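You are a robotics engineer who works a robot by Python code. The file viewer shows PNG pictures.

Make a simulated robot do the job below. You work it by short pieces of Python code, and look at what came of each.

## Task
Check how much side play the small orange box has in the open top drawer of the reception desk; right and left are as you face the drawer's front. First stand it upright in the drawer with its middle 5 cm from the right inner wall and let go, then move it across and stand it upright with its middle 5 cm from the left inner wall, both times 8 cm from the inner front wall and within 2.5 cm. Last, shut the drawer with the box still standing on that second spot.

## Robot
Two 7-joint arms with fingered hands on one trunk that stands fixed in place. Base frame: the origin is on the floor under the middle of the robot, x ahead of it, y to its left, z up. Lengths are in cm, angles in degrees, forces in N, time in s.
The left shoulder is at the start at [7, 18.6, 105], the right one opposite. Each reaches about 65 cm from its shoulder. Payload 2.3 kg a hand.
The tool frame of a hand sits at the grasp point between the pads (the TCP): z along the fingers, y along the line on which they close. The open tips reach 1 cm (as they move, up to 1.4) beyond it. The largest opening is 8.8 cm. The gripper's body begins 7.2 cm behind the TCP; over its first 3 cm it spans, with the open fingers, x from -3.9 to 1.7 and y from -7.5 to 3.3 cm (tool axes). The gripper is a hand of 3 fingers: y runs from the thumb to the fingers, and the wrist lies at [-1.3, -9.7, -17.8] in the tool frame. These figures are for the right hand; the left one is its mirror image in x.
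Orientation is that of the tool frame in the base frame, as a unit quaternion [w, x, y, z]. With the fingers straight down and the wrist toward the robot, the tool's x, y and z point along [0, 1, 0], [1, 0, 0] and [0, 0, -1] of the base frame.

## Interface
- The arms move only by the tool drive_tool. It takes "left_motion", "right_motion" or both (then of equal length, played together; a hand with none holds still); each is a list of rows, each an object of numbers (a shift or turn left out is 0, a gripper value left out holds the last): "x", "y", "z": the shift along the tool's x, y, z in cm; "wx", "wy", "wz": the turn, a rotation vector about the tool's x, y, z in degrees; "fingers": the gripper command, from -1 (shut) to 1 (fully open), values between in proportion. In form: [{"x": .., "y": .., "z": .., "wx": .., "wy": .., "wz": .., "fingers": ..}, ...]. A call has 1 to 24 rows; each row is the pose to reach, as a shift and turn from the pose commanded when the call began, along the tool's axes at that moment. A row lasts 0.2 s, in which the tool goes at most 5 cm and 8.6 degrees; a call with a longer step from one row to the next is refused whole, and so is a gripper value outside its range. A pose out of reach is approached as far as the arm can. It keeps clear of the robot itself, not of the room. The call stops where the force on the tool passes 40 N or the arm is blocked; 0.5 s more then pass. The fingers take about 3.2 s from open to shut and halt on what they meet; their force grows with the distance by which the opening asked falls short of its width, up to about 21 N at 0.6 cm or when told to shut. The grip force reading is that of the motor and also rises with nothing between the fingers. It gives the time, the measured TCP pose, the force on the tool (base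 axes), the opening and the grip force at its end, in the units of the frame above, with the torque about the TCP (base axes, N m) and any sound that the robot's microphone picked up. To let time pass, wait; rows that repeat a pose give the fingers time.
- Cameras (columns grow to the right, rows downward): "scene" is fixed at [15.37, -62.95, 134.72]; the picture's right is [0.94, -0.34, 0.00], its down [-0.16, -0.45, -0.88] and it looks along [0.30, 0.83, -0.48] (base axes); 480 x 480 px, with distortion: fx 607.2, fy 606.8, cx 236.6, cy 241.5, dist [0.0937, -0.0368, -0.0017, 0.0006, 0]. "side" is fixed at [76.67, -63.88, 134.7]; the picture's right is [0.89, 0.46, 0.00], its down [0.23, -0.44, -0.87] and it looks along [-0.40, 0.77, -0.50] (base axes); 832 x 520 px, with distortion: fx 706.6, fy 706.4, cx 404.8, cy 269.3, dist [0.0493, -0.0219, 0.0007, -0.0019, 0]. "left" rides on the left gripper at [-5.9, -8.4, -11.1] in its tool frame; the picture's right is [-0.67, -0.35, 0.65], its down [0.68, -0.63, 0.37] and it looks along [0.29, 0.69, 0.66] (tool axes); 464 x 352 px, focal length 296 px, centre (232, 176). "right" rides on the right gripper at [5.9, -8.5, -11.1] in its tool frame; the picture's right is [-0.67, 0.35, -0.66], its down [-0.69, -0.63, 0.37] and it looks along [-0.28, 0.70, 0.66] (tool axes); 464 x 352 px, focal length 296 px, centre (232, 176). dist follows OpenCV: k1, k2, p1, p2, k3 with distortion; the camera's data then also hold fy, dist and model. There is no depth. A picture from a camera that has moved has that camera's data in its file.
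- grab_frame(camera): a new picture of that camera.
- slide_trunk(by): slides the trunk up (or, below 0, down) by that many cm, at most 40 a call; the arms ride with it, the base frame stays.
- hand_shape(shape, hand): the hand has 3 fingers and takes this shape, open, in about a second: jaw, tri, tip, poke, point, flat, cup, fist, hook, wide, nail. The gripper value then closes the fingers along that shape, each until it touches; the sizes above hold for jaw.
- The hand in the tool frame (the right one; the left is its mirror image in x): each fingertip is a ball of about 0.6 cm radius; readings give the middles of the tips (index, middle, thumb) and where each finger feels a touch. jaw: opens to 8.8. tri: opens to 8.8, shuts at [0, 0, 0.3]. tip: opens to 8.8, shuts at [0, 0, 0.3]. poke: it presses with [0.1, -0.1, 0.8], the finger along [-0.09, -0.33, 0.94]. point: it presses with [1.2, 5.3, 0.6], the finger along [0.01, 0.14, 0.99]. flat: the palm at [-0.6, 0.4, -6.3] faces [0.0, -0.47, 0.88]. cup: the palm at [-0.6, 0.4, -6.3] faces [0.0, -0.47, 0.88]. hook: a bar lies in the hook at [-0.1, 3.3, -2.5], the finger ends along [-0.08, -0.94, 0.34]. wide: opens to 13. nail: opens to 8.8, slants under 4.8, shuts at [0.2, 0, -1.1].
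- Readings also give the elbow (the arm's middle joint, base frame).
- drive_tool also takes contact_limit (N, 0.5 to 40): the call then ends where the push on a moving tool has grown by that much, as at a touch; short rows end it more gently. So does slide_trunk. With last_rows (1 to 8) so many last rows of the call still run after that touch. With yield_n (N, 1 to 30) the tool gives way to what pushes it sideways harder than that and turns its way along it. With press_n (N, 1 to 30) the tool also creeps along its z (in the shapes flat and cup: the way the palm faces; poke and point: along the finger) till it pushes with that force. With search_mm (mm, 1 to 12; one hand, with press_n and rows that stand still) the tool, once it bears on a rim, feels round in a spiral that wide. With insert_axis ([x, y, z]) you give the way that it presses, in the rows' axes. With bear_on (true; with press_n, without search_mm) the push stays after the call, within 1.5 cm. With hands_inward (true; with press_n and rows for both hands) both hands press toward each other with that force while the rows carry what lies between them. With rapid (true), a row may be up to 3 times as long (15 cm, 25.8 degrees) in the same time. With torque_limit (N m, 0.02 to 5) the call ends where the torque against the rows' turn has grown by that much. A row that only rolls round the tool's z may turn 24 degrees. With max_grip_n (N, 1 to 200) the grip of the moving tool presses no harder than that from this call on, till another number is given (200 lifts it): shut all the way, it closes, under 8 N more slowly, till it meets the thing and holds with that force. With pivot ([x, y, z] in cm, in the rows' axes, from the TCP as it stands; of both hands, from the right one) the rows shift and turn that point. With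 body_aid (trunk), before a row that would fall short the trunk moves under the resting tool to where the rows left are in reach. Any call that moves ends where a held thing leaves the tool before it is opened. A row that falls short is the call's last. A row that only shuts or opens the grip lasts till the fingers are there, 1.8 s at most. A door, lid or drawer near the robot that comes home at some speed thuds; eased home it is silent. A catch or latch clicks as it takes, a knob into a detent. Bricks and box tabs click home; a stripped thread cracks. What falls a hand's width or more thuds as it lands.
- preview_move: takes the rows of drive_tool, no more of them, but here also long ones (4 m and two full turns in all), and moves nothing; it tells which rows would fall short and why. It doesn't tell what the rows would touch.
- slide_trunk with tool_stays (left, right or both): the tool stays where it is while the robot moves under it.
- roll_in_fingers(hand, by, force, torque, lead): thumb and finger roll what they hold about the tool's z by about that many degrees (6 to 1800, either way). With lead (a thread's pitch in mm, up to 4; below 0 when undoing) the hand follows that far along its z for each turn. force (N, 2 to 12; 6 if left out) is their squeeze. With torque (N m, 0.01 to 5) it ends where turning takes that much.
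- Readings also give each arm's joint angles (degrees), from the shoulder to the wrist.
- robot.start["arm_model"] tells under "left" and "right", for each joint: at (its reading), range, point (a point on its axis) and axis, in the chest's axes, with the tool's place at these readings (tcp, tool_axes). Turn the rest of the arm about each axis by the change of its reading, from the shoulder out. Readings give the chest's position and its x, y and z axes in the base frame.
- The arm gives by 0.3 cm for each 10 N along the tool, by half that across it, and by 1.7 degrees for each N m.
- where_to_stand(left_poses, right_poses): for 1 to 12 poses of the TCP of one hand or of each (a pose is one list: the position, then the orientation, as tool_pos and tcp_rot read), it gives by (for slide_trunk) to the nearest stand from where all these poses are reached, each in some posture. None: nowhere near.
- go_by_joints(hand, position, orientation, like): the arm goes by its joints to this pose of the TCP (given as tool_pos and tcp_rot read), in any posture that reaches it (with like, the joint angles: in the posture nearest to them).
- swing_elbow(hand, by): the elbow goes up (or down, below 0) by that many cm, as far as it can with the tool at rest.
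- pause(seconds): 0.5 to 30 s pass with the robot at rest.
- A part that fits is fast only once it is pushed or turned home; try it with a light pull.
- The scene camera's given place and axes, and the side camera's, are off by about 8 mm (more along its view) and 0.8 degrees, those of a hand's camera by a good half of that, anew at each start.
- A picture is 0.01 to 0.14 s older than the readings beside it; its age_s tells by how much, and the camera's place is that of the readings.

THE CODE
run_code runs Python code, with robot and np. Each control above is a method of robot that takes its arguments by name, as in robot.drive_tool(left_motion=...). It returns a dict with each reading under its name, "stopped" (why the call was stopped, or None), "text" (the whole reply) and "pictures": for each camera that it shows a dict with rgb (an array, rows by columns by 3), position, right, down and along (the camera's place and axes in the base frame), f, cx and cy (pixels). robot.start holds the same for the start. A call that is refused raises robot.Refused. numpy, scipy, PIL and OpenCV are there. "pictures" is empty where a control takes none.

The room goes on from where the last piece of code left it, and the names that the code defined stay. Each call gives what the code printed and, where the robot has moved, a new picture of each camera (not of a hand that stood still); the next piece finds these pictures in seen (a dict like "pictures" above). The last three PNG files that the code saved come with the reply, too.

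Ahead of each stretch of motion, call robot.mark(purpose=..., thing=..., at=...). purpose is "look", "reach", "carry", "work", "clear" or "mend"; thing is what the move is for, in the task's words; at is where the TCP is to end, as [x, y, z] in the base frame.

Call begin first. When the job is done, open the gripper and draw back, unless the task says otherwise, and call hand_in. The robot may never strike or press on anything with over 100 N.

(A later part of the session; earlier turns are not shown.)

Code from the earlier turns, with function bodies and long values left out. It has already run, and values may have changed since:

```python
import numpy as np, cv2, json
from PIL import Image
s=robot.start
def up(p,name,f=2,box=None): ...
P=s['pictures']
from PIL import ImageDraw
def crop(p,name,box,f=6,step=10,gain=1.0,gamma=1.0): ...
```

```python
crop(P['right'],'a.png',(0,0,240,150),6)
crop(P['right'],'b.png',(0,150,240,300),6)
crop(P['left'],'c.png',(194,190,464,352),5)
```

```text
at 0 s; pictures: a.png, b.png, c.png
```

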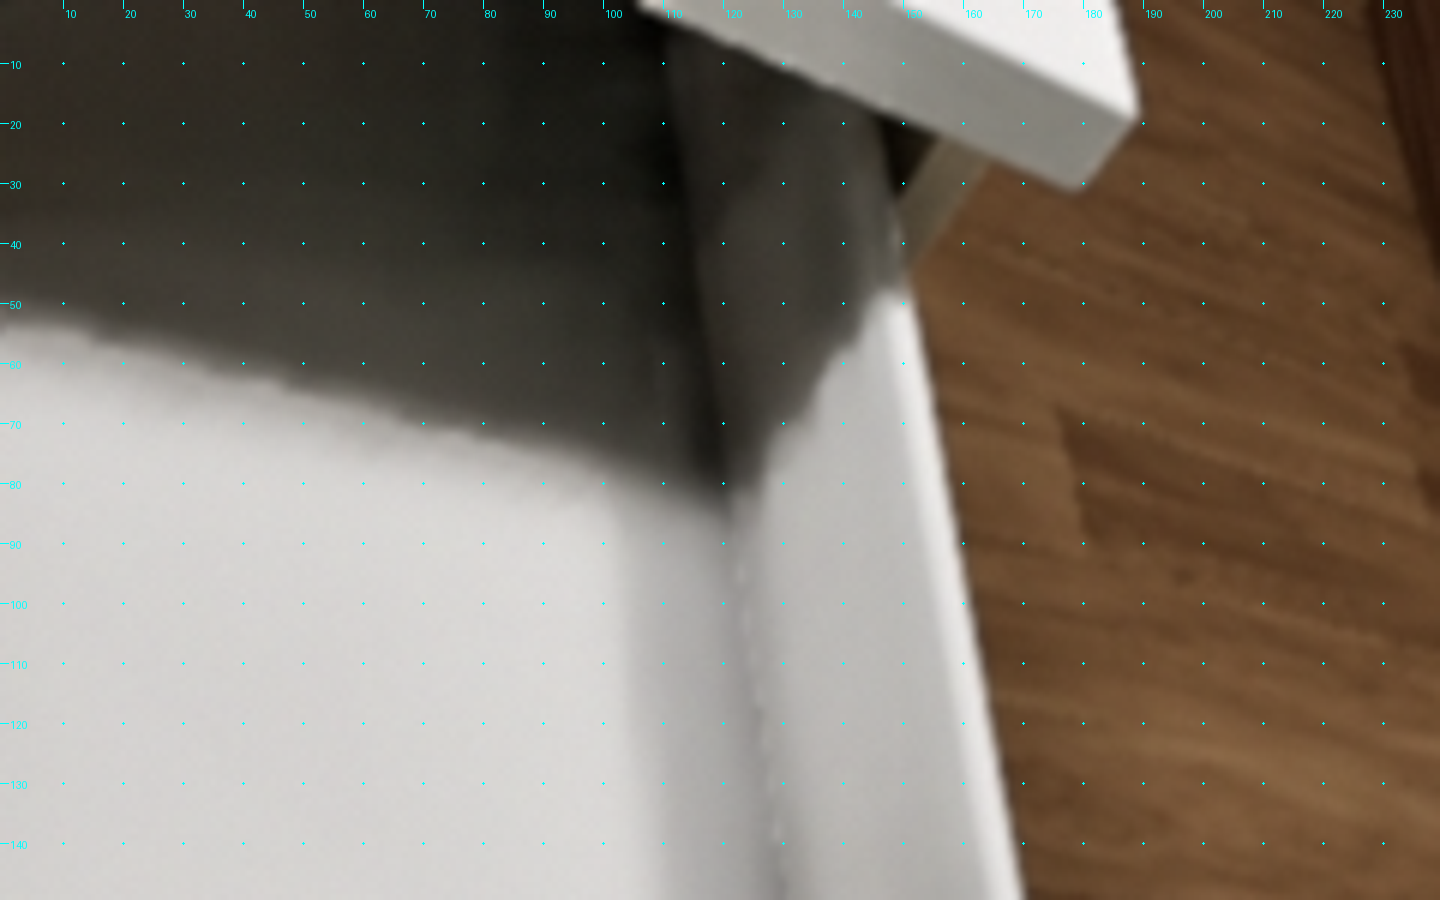

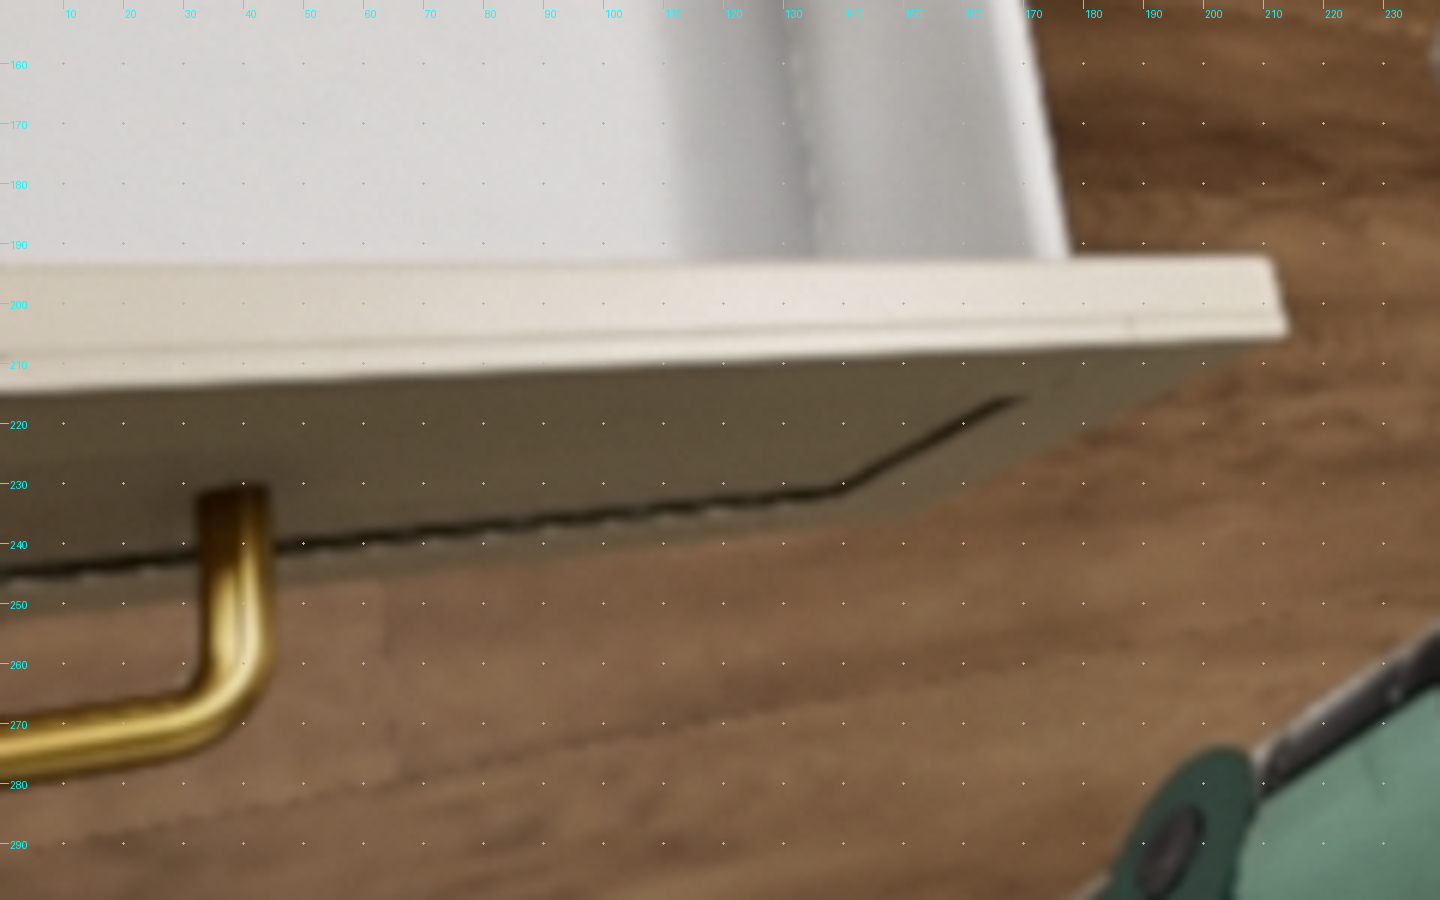

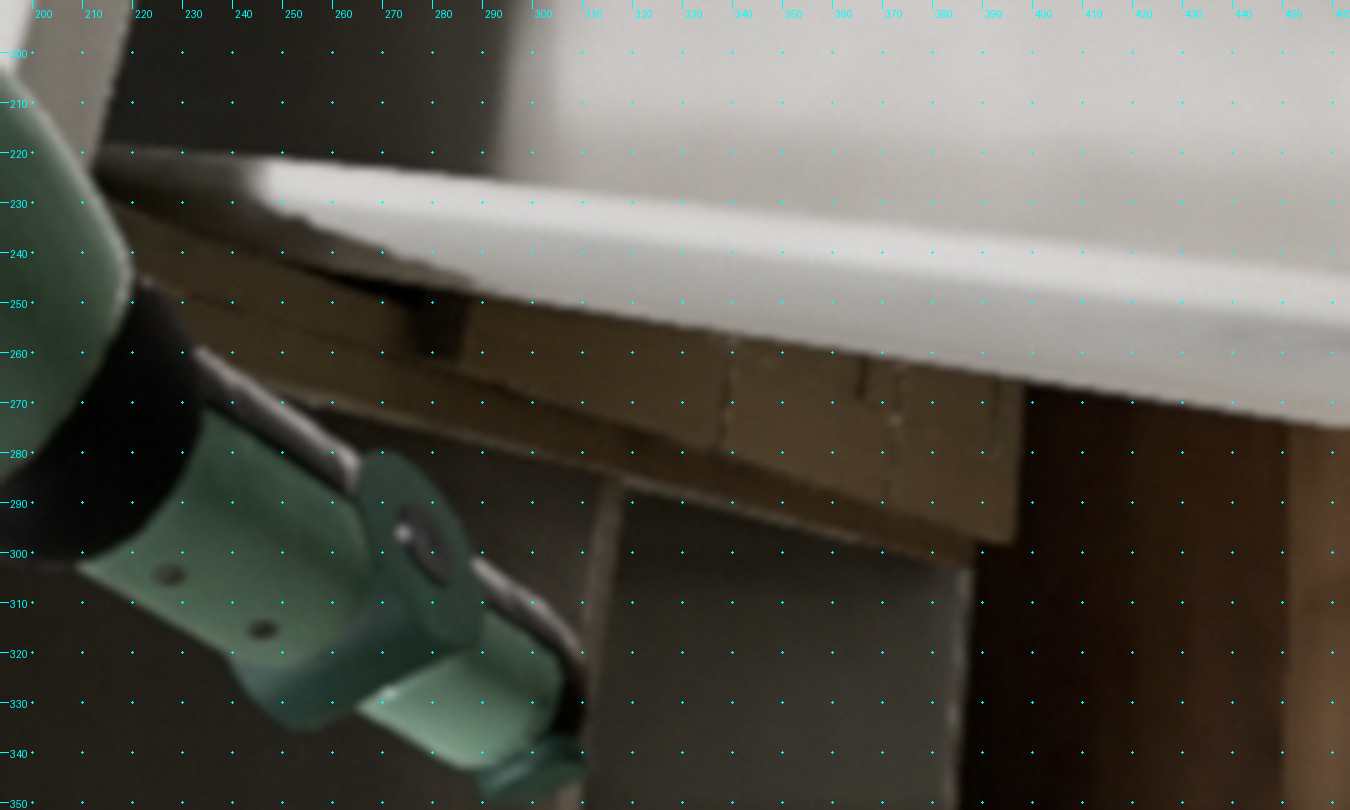

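```python
from scipy.spatial.transform import Rotation as Rot
from scipy.optimize import least_squares
np.set_printoptions(precision=2,suppress=True,linewidth=150)
def camR(p): return np.array([p['right'],p['down'],p['along']],float)
def Kd(p):
    return np.array([[p['f'],0,p['cx']],[0,p.get('fy',p['f']),p['cy']],[0,0,1.]]), np.array(p.get('dist',np.zeros(5)),float)
def ray(p,uv):
    K,D=Kd(p)
    n=cv2.undistortPoints(np.array([[uv]],float),K,D)[0,0]
    d=camR(p).T@np.array([n[0],n[1],1]); return np.array(p['position'],float),d/np.linalg.norm(d)
def proj(p,X):
    X=np.atleast_2d(np.array(X,float)); K,D=Kd(p)
    c=(X-np.array(p['position']))@camR(p).T
    return cv2.projectPoints(c,np.zeros(3),np.zeros(3),K,D)[0][:,0,:]
def tri(obs,C=None):
    C=C or P
    A=np.zeros((3,3));b=np.zeros(3)
    for k,uv in obs.items():
        o,d=ray(C[k],uv);M=np.eye(3)-np.outer(d,d);A+=M;b+=M@o
    X=np.linalg.solve(A,b)
    return X,{k:(proj(C[k],X)[0]-uv).round(1) for k,uv in obs.items()}
def onz(p,uv,z):
    o,d=ray(p,uv);return o+d*(z-o[2])/d[2]
pts={
'box_TFL':{'scene':(309,238.5),'side':(596.5,289.5),'left':(260,92)},
'box_TFR':{'scene':(342,245),'side':(620.7,312),'left':(269,56)},
'box_BFL':{'scene':(306.3,286),'side':(588,350),'left':(298.5,126)},
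'box_BFR':{'scene':(338.3,294),'side':(611,374.5),'left':(305,96)},
'box_BBR':{'scene':(347.5,278),'side':(648,366)},
'fr_TLo':{'scene':(115.5,272),'side':(352.3,230.7)},
'fr_TLi':{'scene':(122,267.3),'side':(363.3,229.5)},
'fr_TRo':{'scene':(455,359.5),'side':(481.3,456),'right':(214.3,205.5)},
'fr_TRi':{'scene':(456.5,351.5),'side':(498,452.3),'right':(211,192.3)},
'hL':{'scene':(221.5,347),'side':(389.5,342.3)},
'hR':{'scene':(311.5,373),'side':(423,407),'right':(38,231)},
'ct_top':{'side':(740.5,371),'right':(189.5,19)},
'ct_bot':{'side':(735.5,392),'right':(179,32)},
'd2_TRo':{'scene':(461,340.3),'side':(713.5,513.5)},
'd2_TRi':{'scene':(462,335),'side':(725.5,510)},
}
for k,o in pts.items(): print(k,*tri(o))
```

```text
box_TFL [61.29 23.39 82.89] {'scene': array([1.3, 0.1]), 'side': array([-2.3,  0.5]), 'left': array([-1.7,  0.5])}
box_TFR [65.55 18.96 83.  ] {'scene': array([1.4, 0.2]), 'side': array([-2.8,  0.6]), 'left': array([-2. ,  0.5])}
box_BFL [61.33 23.26 72.63] {'scene': array([1.4, 0.8]), 'side': array([-2.9,  0.1]), 'left': array([-2.5,  0.3])}
box_BFR [65.66 19.06 72.47] {'scene': array([0.7, 0.8]), 'side': array([-3.3,  1. ]), 'left': array([-3.1, -0.3])}
box_BBR [70.18 23.95 72.36] {'scene': array([-0. , -0.3]), 'side': array([-0.2,  0.3])}
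fr_TLo [25.42 17.69 86.51] {'scene': array([0.1, 0.5]), 'side': array([ 0.1, -0.5])}
fr_TLi [26.63 18.91 86.43] {'scene': array([0.1, 0.4]), 'side': array([ 0.1, -0.4])}
fr_TRo [ 60.5  -17.22  86.79] {'scene': array([2.2, 0.5]), 'side': array([-0.3, -1.8]), 'right': array([-1.3,  0.4])}
fr_TRi [ 61.73 -15.93  86.72] {'scene': array([2.1, 0.4]), 'side': array([ 0.2, -2. ]), 'right': array([-1.3,  0.9])}
hL [38.22  5.73 77.6 ] {'scene': array([0.1, 0.3]), 'side': array([ 0.1, -0.3])}
hR [48.25 -4.32 77.79] {'scene': array([1.1, 0.3]), 'side': array([-0.1, -0.5]), 'right': array([-1.2,  0.3])}
ct_top [80.41  2.48 90.26] {'side': array([ 0.7, -1. ]), 'right': array([-0.2,  0.9])}
ct_bot [80.49  2.57 87.42] {'side': array([ 0.1, -0.2]), 'right': array([-0. ,  0.2])}
d2_TRo [81.9   4.54 68.37] {'scene': array([0., 0.]), 'side': array([-0.1, -0. ])}
d2_TRi [83.08  5.76 68.34] {'scene': array([ 0., -0.]), 'side': array([-0.1,  0. ])}
at 0 s; pictures: none, as the robot has not moved
```

```python
crop(P['scene'],'a.png',(200,30,410,255),5,gamma=0.7)
crop(P['side'],'b.png',(220,0,500,265),5,gamma=0.7)
crop(P['scene'],'c.png',(60,70,210,200),7,gamma=0.7)
```

```text
at 0 s; pictures: a.png, b.png, c.png
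```

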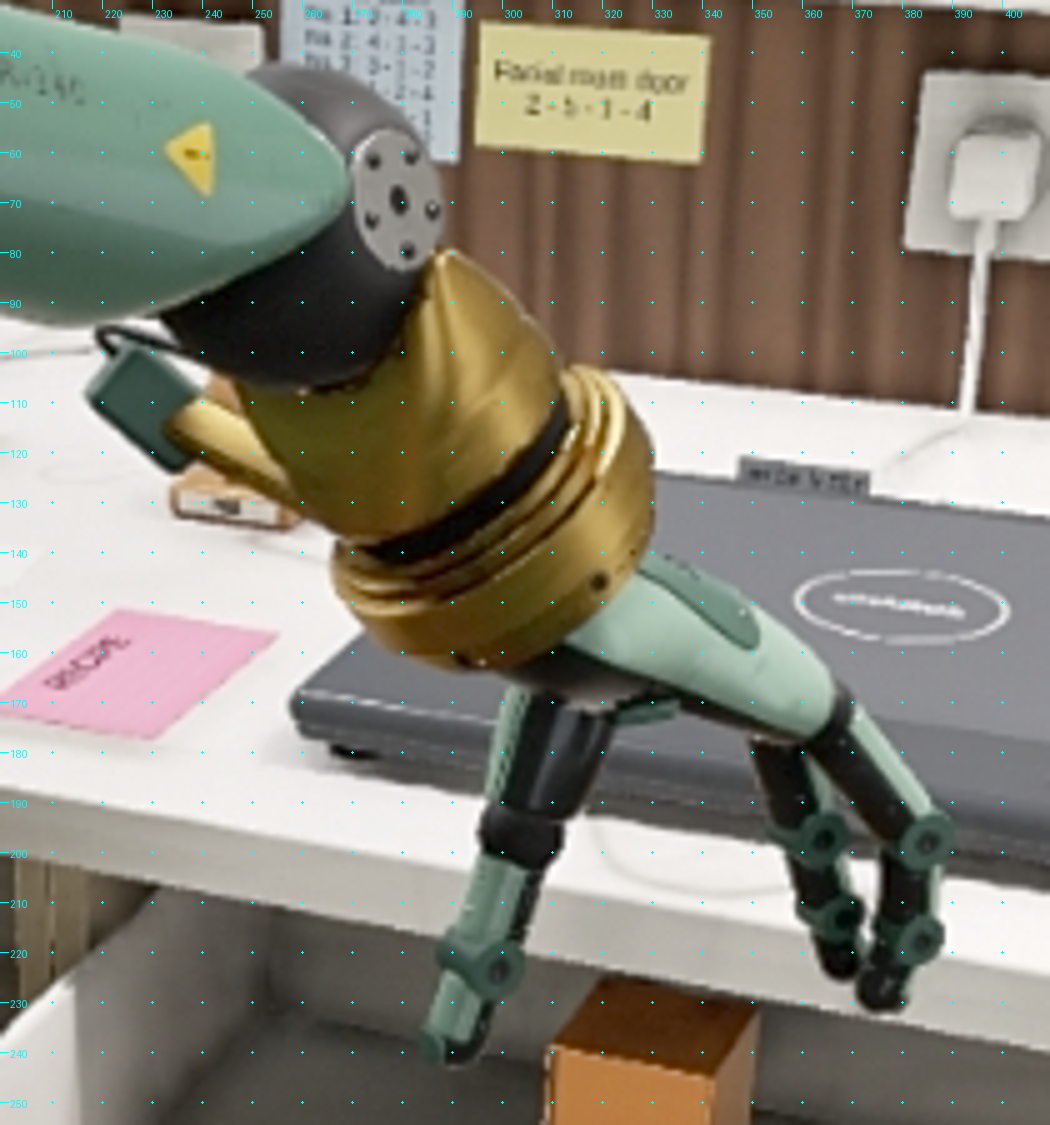

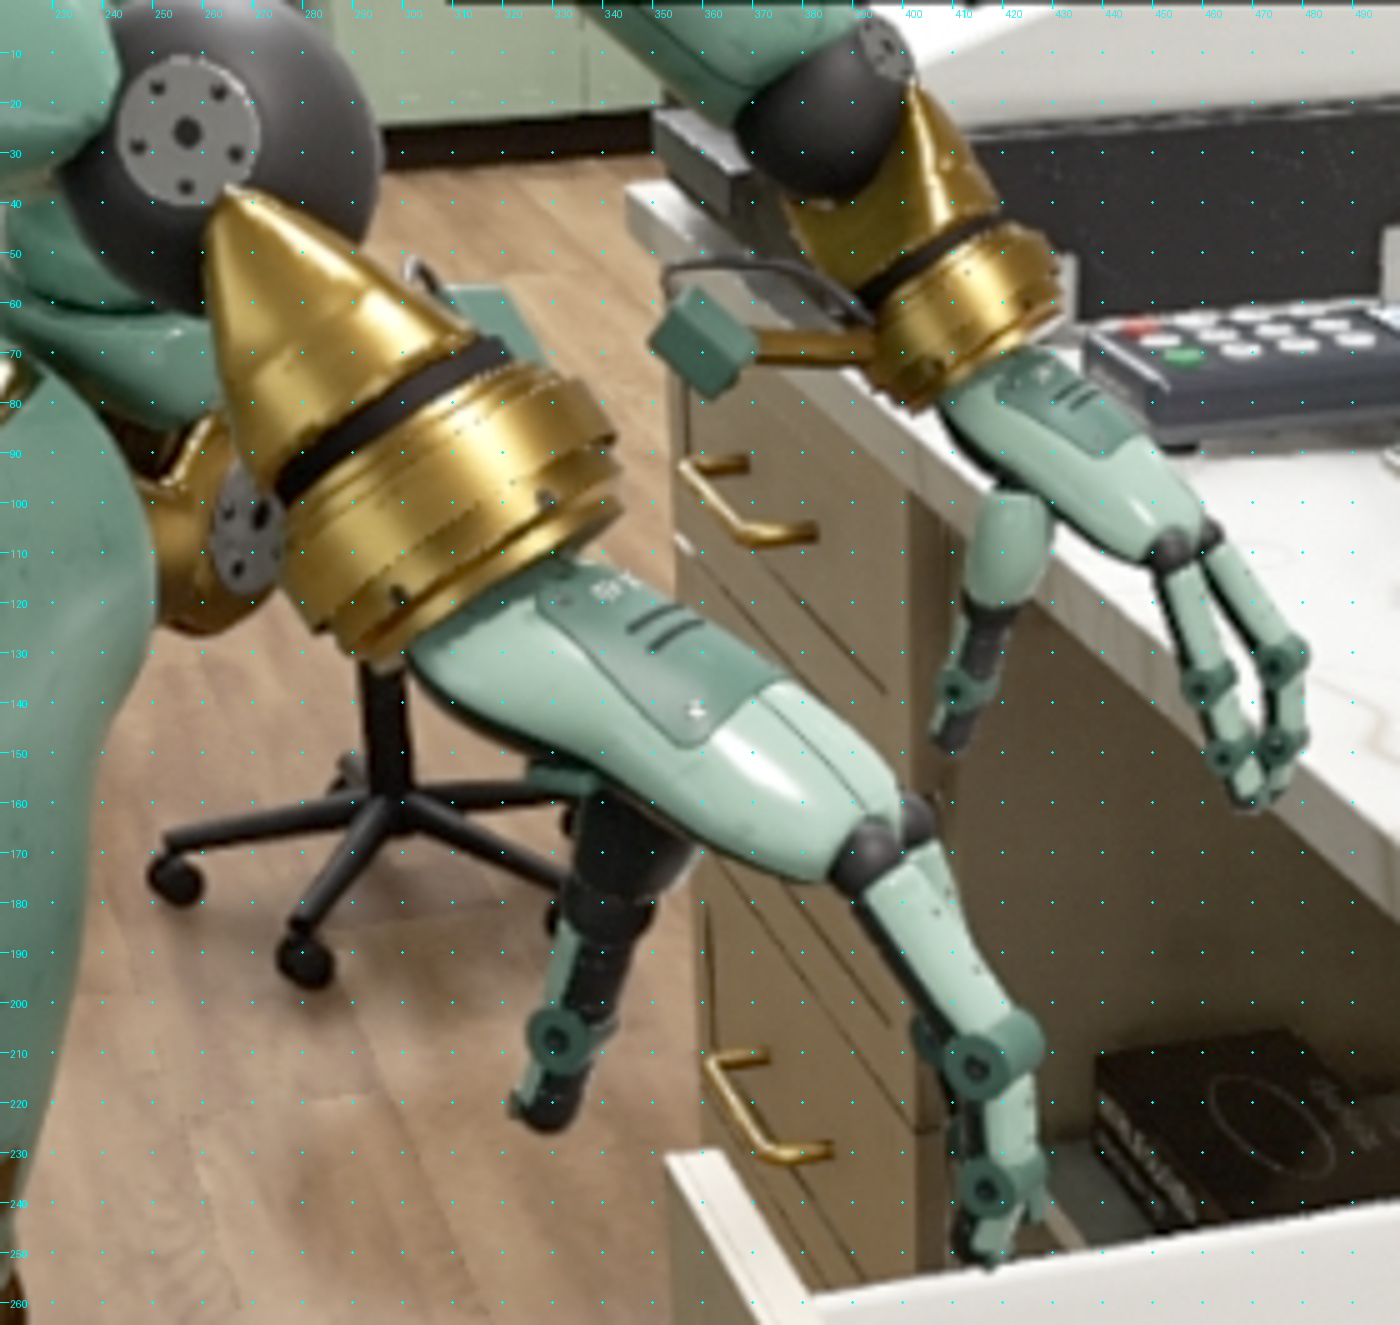

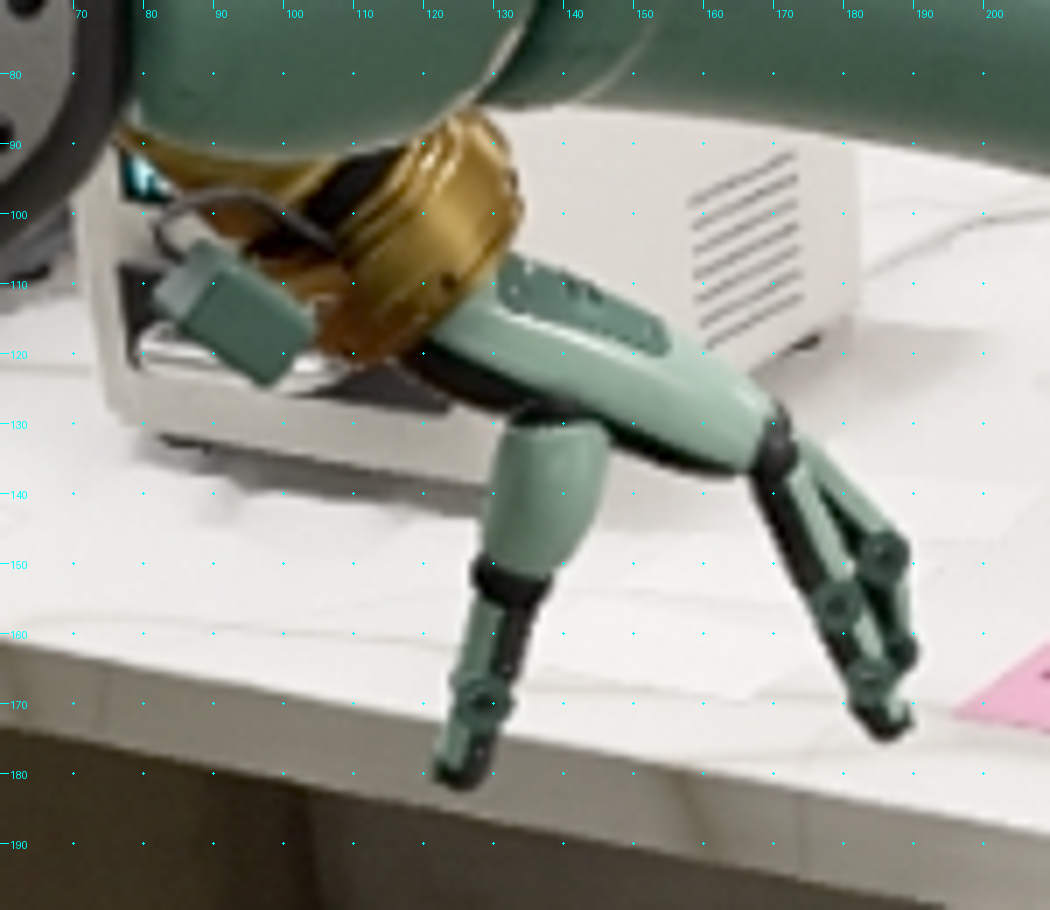

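```python
def q2R(q): return Rot.from_quat([q[1],q[2],q[3],q[0]]).as_matrix()
def R2q(R):
    q=Rot.from_matrix(R).as_quat(); return [float(q[3]),float(q[0]),float(q[1]),float(q[2])]
def tips(r,h): return np.array(r[h+'_tool_pos'])+np.array(r[h+'_fingertips'])@q2R(r[h+'_tcp_rot']).T
tl,tr=tips(s,'left'),tips(s,'right')
for c in P: print(c,proj(P[c],tl).round(1).tolist() if c!='right' else '',proj(P[c],tr).round(1).tolist() if c!='left' else '')
par0=dict(psi=45.,u0=5.5,u1=55,v0=30.5,v1=32.3,zt=86.6,zb=68.7,uL=8.5,uR=52,tw=1.2,zw=83,zf=72.5,vB=76,vc=58.6,uc=55.1,zc0=87.4,zc1=90.3,
 bu=29.9,bv=63.2,bw=6.1,bd=6.7,bh=10.4,ba=0.,hu=7.1,hv=31.1,hz=77.7,vs=61.1,z2=68.4)
names=list(par0)
def W(m,u,v,z):
    a=np.radians(m['psi']); return np.array([np.sin(a)*u+np.cos(a)*v,-np.cos(a)*u+np.sin(a)*v,z])
def BX(m,i,j,k):
    a=np.radians(m['ba']);du,dv=i*m['bw']/2,j*m['bd']/2
    return W(m,m['bu']+du*np.cos(a)-dv*np.sin(a),m['bv']+du*np.sin(a)+dv*np.cos(a),m['zf']+k*m['bh'])
def mp(m):
    um=(m['u0']+m['u1'])/2
    return {'box_TFL':BX(m,-1,-1,1),'box_TFR':BX(m,1,-1,1),'box_BFL':BX(m,-1,-1,0),'box_BFR':BX(m,1,-1,0),'box_BBR':BX(m,1,1,0),'box_BBL':BX(m,-1,1,0),'box_TBR':BX(m,1,1,1),'box_TBL':BX(m,-1,1,1),
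    'fr_TLo':W(m,m['u0'],m['v0'],m['zt']),'fr_TLi':W(m,m['u0'],m['v1'],m['zt']),'fr_TRo':W(m,m['u1'],m['v0'],m['zt']),'fr_TRi':W(m,m['u1'],m['v1'],m['zt']),
    'fr_BLo':W(m,m['u0'],m['v0'],m['zb']),'fr_BRo':W(m,m['u1'],m['v0'],m['zb']),
    'hL':W(m,um-m['hu'],m['hv'],m['hz']),'hR':W(m,um+m['hu'],m['hv'],m['hz']),
    'ct_top':W(m,m['uc'],m['vc'],m['zc1']),'ct_bot':W(m,m['uc'],m['vc'],m['zc0']),
    'd2_TRo':W(m,m['u1'],m['vs'],m['z2']),'d2_TRi':W(m,m['u1'],m['vs']+m['v1']-m['v0'],m['z2'])}
pts.update({'box_BBL':{'left':(268,133)},'box_TBR':{'scene':(351.5,231)},'box_TBL':{'scene':(319.7,225)},'fr_BLo':{'scene':(125.8,362)},'fr_BRo':{'right':(149,236)}})
def ml(m):
    L=lambda u,z:(W(m,u,35,z),W(m,u,60,z)); U=lambda v,z:(W(m,10,v,z),W(m,50,v,z))
    return {'Lfloor':L(m['uL'],m['zf']),'Rfloor':L(m['uR'],m['zf']),'Lto':L(m['uL']-m['tw'],m['zw']),'Lti':L(m['uL'],m['zw']),
     'Rto':L(m['uR']+m['tw'],m['zw']),'Rti':L(m['uR'],m['zw']),'Bfloor':U(m['vB'],m['zf']),'ctb':U(m['vc'],m['zc0']),'ctt':U(m['vc'],m['zc1']),
     'fti':U(m['v1'],m['zt']),'fto':U(m['v0'],m['zt'])}
lines=[('Lfloor','scene',(202,284.5)),('Lfloor','scene',(214.5,272)),('Lfloor','side',(415,309.7)),('Lfloor','side',(458,301.3)),
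('Rfloor','right',(111.5,20)),('Rfloor','right',(119.3,70)),('Rfloor','right',(127,124)),('Rfloor','right',(135.5,185)),
('Lto','scene',(156,275.3)),('Lto','scene',(211,226)),('Lto','side',(382,258.7)),('Lto','side',(459,245.7)),
('Lti','side',(385,262)),('Lti','side',(459,249.3)),('Lti','left',(250,221.3)),('Lti','left',(290,225)),('Lti','left',(460,244.3)),('Lto','left',(460,254)),('Lto','left',(300,233.5)),
('Rto','right',(152,50)),('Rto','right',(178,192)),('Rti','right',(146.5,52)),('Rti','right',(171.7,192)),('Rti','scene',(453.5,277)),('Rti','scene',(434.7,345)),('Rti','side',(673,418.7)),('Rti','side',(740,402.3)),('Rto','side',(500,468)),('Rto','side',(673,425)),
('Bfloor','scene',(352,251.5)),('Bfloor','scene',(450,271)),
('ctb','scene',(200,200)),('ctb','scene',(305,220)),('ctb','scene',(470,251)),('ctb','side',(602,275)),('ctb','side',(679,343.5)),('ctb','left',(258,46)),('ctb','left',(232.5,143)),('ctb','right',(106,1)),
('ctt','scene',(479,236.7)),('ctt','side',(643,290)),('ctt','right',(148,0)),('ctt','left',(240,46)),
('fti','right',(1,193.3)),('fto','right',(1,215.3))]
known=[('scene',tr[0],(367.5,221.2)),('scene',tr[1],(375.7,227)),('scene',tr[2],(291.3,237.3)),('scene',tl[2],(125.7,178.7)),('scene',tl[0],(185.7,172)),
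('side',tr[2],(329,220.5)),('side',tr[1],(415.5,247.5)),('side',tl[2],(409.5,146.5)),('side',tl[0],(469,158)),
('left',tl[0],(224,164)),('left',tl[1],(208,180)),('right',tr[0],(247.5,160)),('right',tr[1],(263,176))]
cams=['scene','side','left','right']
def adj(p,d):
    R=camR(p); R2=Rot.from_rotvec(np.radians(d[3:])).as_matrix()@R
    q=dict(p); q['position']=np.array(p['position'])+R.T@d[:3]; q['right'],q['down'],q['along']=R2; return q
def lineres(p,uv,A,B):
    o,d=ray(p,uv); n=np.cross(A-o,B-o); n/=np.linalg.norm(n); return n@d*p['f']
def res(x):
    m=dict(zip(names,x)); D=x[len(names):].reshape(4,6); C={c:adj(P[c],D[i]) for i,c in enumerate(cams)}
    r=[];M=mp(m);Ls=ml(m)
    for k,o in pts.items():
        for c,uv in o.items(): r+=list((proj(C[c],M[k])[0]-uv)/0.6)
    for k,c,uv in lines: r.append(lineres(C[c],uv,*Ls[k])/0.6)
    for c,X,uv in known: r+=list((proj(C[c],X)[0]-uv)/(1.2 if c in('scene','side') else 2))
    for i,c in enumerate(cams):
        k=1 if i<2 else .55
        r+=list(D[i]/(k*np.array([.5,.5,.8,.5,.5,.5])))
    return np.array(r)
sol=least_squares(res,np.r_[list(par0.values()),np.zeros(24)],loss='soft_l1')
m=dict(zip(names,sol.x)); D=sol.x[len(names):].reshape(4,6)
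sd=np.sqrt(np.diag(np.linalg.inv(sol.jac.T@sol.jac)))
for i,k in enumerate(names): print(k,round(m[k],2),'+-',round(sd[i],2),end=' | ')
print();print(D);print(np.sqrt(np.mean(sol.fun**2)),np.abs(sol.fun).max())
C0={c:adj(P[c],D[i]) for i,c in enumerate(cams)}
```

```text
scene [[184.8, 172.3], [182.8, 169.7], [123.9, 178.5]] [[367.9, 222.8], [374.6, 230.6], [288.8, 239.0]]
right  [[245.7, 168.8], [257.8, 186.4], [172.8, 336.3]]
left [[219.2, 166.2], [204.9, 182.2], [289.7, 326.5]] 
side [[466.4, 158.3], [470.7, 155.9], [407.8, 145.9]] [[415.8, 238.3], [408.8, 247.3], [324.3, 218.9]]
psi 44.9 +- 0.15 | u0 5.26 +- 0.18 | u1 54.69 +- 0.15 | v0 30.07 +- 0.11 | v1 31.78 +- 0.11 | zt 86.66 +- 0.1 | zb 69.21 +- 0.23 | uL 8.17 +- 0.17 | uR 51.77 +- 0.16 | tw 0.88 +- 0.06 | zw 82.19 +- 0.12 | zf 72.39 +- 0.17 | vB 76.67 +- 0.33 | vc 57.97 +- 0.18 | uc 54.88 +- 0.17 | zc0 87.2 +- 0.13 | zc1 89.94 +- 0.12 | bu 29.54 +- 0.15 | bv 62.79 +- 0.19 | bw 6.13 +- 0.07 | bd 6.07 +- 0.1 | bh 10.39 +- 0.08 | ba -0.07 +- 0.55 | hu 7.01 +- 0.06 | hv 30.46 +- 0.12 | hz 77.91 +- 0.14 | vs 59.96 +- 0.22 | z2 68.68 +- 0.22 | 
[[-0.32  0.27 -0.73 -0.08 -0.07 -0.31]
 [-0.5   0.03  0.2  -0.1   0.01 -0.57]
 [-0.19  0.06  0.11  0.26 -0.04  0.17]
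 [-0.23  0.49 -0.04  0.36 -0.08 -0.13]]
0.6835644150704614 3.352450211298209
at 0 s; pictures: none, as the robot has not moved
```

```python
a=np.radians(m['psi']); U=np.array([np.sin(a),-np.cos(a),0]);V=np.array([np.cos(a),np.sin(a),0]);Z=np.array([0,0,1.])
DF=np.array([U,V,Z])  # base->drawer
B=lambda u,v,z: DF.T@np.array([u,v,z],float)
AM=s['arm_model']; CH=np.array(s['chest position']); CA=np.array(s['chest axes']).T
def rod(ax,t):
    K=np.array([[0,-ax[2],ax[1]],[ax[2],0,-ax[0]],[-ax[1],ax[0],0]]);return np.eye(3)+np.sin(t)*K+(1-np.cos(t))*K@K
AMn={h:{k:np.array(v,float) for k,v in AM[h].items()} for h in AM}
for h in AMn: AMn[h]['axis']/=np.linalg.norm(AMn[h]['axis'],axis=1)[:,None]
def fk(h,q,cz=None):
    A=AMn[h];R=np.eye(3);t=np.zeros(3);J=[]
    for i in range(7):
        p=A['point'][i];J.append(R@p+t)
        Ri=rod(A['axis'][i],np.radians(q[i]-A['at'][i])); t=t+R@(p-Ri@p); R=R@Ri
    c=CH.copy()
    if cz is not None:c[2]=cz
    return c+CA@(R@A['tcp']+t),CA@R@A['tool_axes'].T,c+np.array(J)@CA.T
for h in('left','right'):
    p,R,J=fk(h,s[h+'_joint angles']);print(h,p,s[h+'_tool_pos']);print(J);print(((J[5:]-p)@R))
for e in (2,10,15,20,30,40,50,60):
    q=np.array(s['left_joint angles']);q[3]=e;J=fk('left',q)[2];print(e,np.linalg.norm(J[5]-J[1]))
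def tool(h,X): return q2R(s[h+'_tcp_rot']).T@(X-np.array(s[h+'_tool_pos']))
for n,h,o in [('mid knuckle','right',{'scene':(364,174),'side':(392,171)}),('mid pip','right',{'scene':(385,198),'side':(414.5,213)}),('mid dip','right',{'scene':(383.5,218),'side':(417,237.5)}),
 ('thumb ip','right',{'scene':(295,222),'side':(331,206)}),('thumb mcp','right',{'scene':(304,196),'side':(341,181)}),('wrist cap','right',{'scene':(279.3,69.3),'side':(257,26)}),('wrist','right',{'scene':(259,75),'side':(263,30)}),
 ('cam','left',{'scene':(93,114),'side':(360,68)}),('idx knuckle','left',{'scene':(170,134.5),'side':(453.5,110)}),('idx pip','left',{'scene':(179,156),'side':(459,137.5)}),('collar','left',{'scene':(119,104),'side':(412,61)}),('collar','right',{'scene':(299,134),'side':(309,101)})]:
    X,e=tri(o,C0);print(n,h,tool(h,X),e)
def overlay(p,name,f=2,spheres=None,box=None,extra=None):
    im=Image.fromarray(p['rgb']);im=im.resize((im.width*f,im.height*f),Image.BICUBIC);d=ImageDraw.Draw(im)
    def seg(A,Bq,col):
        X=np.linspace(A,Bq,20);X=X[(X-p['position'])@p['along']>3]
        if len(X)>1:d.line([tuple(x) for x in (proj(p,X)+.5)*f],fill=col)
    for k,(A,Bq) in ml(m).items(): seg(A,Bq,(255,0,0))
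    for A,Bq in (extra or []): seg(A,Bq,(0,255,255))
    for c,r in (spheres or []):
        z=(c-p['position'])@p['along'];x,y=(proj(p,c)[0]+.5)*f;rr=r*p['f']/z*f;d.ellipse([x-rr,y-rr,x+rr,y+rr],outline=(255,255,0))
    if box: im=im.crop([b*f for b in box])
    im.save(name)
# left hand spheres in tool frame
def handS(gap=8.8,h='left'):
    S=[];g=gap/2+.6;k=(8.8-gap)/2
    def cap(a,b,r0,r1,n):
        for t in np.linspace(0,1,n): S.append((*(np.array(a)*(1-t)+np.array(b)*t),r0*(1-t)+r1*t))
    cap((-.5,g,.25),(-.8,5.0-k*.75,-1.1),.65,.8,2);cap((-.8,5-k*.75,-1.1),(-1.2,4.7-k*.45,-2.9),.8,.85,3);cap((-1.2,4.7-k*.45,-2.9),(-1.0,2.6,-6.5),.85,1,4)
    cap((.9,g,.3),(1.2,5.3-k*.75,-1.0),.65,.8,2);cap((1.2,5.3-k*.75,-1),(1.6,5.3-k*.45,-3.3),.8,.85,3);cap((1.6,5.3-k*.45,-3.3),(1.3,2.7,-6.5),.85,1,4)
    cap((0,-g,.2),(0,-4.4+k*.7,-1.8),.75,1,3);cap((0,-4.4+k*.7,-1.8),(-.2,-3.4+k*.3,-4.8),1,1.1,3);cap((-.2,-3.4+k*.3,-4.8),(-.2,-2.2,-7.8),1.2,1.6,3)
    for x in(-.3,1.1):cap((x,1.8,-7.2),(x,-3.6,-10),1.3,1.7,6)
    ax=np.array([0,.607,.795]);w=np.array([1.3,-9.7,-17.8]);e2=np.array([0,.795,-.607])
    for dd in (6,7.8):
        for t in np.arange(0,360,30): S.append((*(w+dd*ax+2.7*(np.cos(np.radians(t))*np.array([1,0,0])+np.sin(np.radians(t))*e2)),1.05))
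    cap(w,w+5*ax,3.4,3.2,3)
    cap((-5.9,-8.6,-11.3),(-6.3,-9.5,-12.1),1.6,1.7,2);cap((-5.9,-8.8,-11.6),(-1.5,-6.5,-11.8),.9,.9,4)
    S=np.array(S)
    if h=='right':S[:,0]*=-1
    return S
sp=[]
for h in('left','right'):
    S=handS(8.8,h);R=q2R(s[h+'_tcp_rot']);sp+=[(np.array(s[h+'_tool_pos'])+R@x[:3],x[3]) for x in S]
    J=fk(h,s[h+'_joint angles'])[2];sp+=[(J[1],5),(J[3],5),((J[3]+J[5])/2,4),((J[3]+J[1])/2,5)]
overlay(C0['scene'],'a.png',3,sp);overlay(C0['side'],'b.png',2,sp)
```

```text
left [34.2  27.97 97.53] [34.64, 27.94, 97.44]
[[  7.01  13.31 104.93]
 [  7.01  18.68 104.93]
 [  8.25  17.37 111.56]
 [ 12.89  15.78 126.97]
 [ 17.58  20.5  124.37]
 [ 24.45  29.23 115.29]
 [ 27.77  29.24 110.91]]
[[  1.26  -9.69 -17.78]
 [  1.27  -6.38 -13.39]]
right [ 45.03 -11.15 104.27] [45.31, -11.21, 104.16]
[[  7.03 -13.13 104.93]
 [  7.03 -18.5  104.94]
 [  9.01 -19.06 111.48]
 [ 15.72 -19.55 126.2 ]
 [ 22.51 -17.36 126.34]
 [ 35.29 -12.43 122.02]
 [ 38.61 -12.43 117.64]]
[[ -1.26  -9.69 -17.78]
 [ -1.27  -6.38 -13.39]]
2 44.06672994489379
10 44.22772121953755
15 44.21909828329358
20 44.12643350595769
30 43.68984774192138
40 42.921302826371345
50 41.826678089605714
60 40.41435132345996
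mid knuckle right [-0.93  2.72 -6.63] {'scene': array([-0.2, -1.9]), 'side': array([-0.4,  2.2])}
mid pip right [-1.54  5.3  -3.51] {'scene': array([ 0. , -0.1]), 'side': array([-0. ,  0.1])}
mid dip right [-1.44  5.5  -1.05] {'scene': array([-0. , -0.1]), 'side': array([-0.1,  0.2])}
thumb ip right [-0.05 -4.53 -1.64] {'scene': array([0.1, 0.3]), 'side': array([ 0.1, -0.4])}
thumb mcp right [ 0.31 -3.45 -4.33] {'scene': array([0.1, 0.4]), 'side': array([ 0.1, -0.4])}
wrist cap right [ -3.43  -8.46 -18.65] {'scene': array([ 0. , -0.2]), 'side': array([0. , 0.2])}
wrist right [ -1.38  -9.5  -17.85] {'scene': array([-0. , -0.5]), 'side': array([-0. ,  0.6])}
cam left [ -6.29  -9.58 -12.62] {'scene': array([ 0., -0.]), 'side': array([-0.,  0.])}
idx knuckle left [-1.07  2.45 -6.76] {'scene': array([-0. , -0.5]), 'side': array([-0.1,  0.6])}
idx pip left [-1.49  3.61 -3.1 ] {'scene': array([0. , 0.1]), 'side': array([-0. , -0.1])}
collar left [  0.2   -4.81 -12.27] {'scene': array([-0.3, -2.7]), 'side': array([-0.4,  2.9])}
collar right [ -1.4   -5.28 -12.05] {'scene': array([-0.1, -1.7]), 'side': array([-0.2,  1.9])}
at 0 s; pictures: a.png, b.png
```

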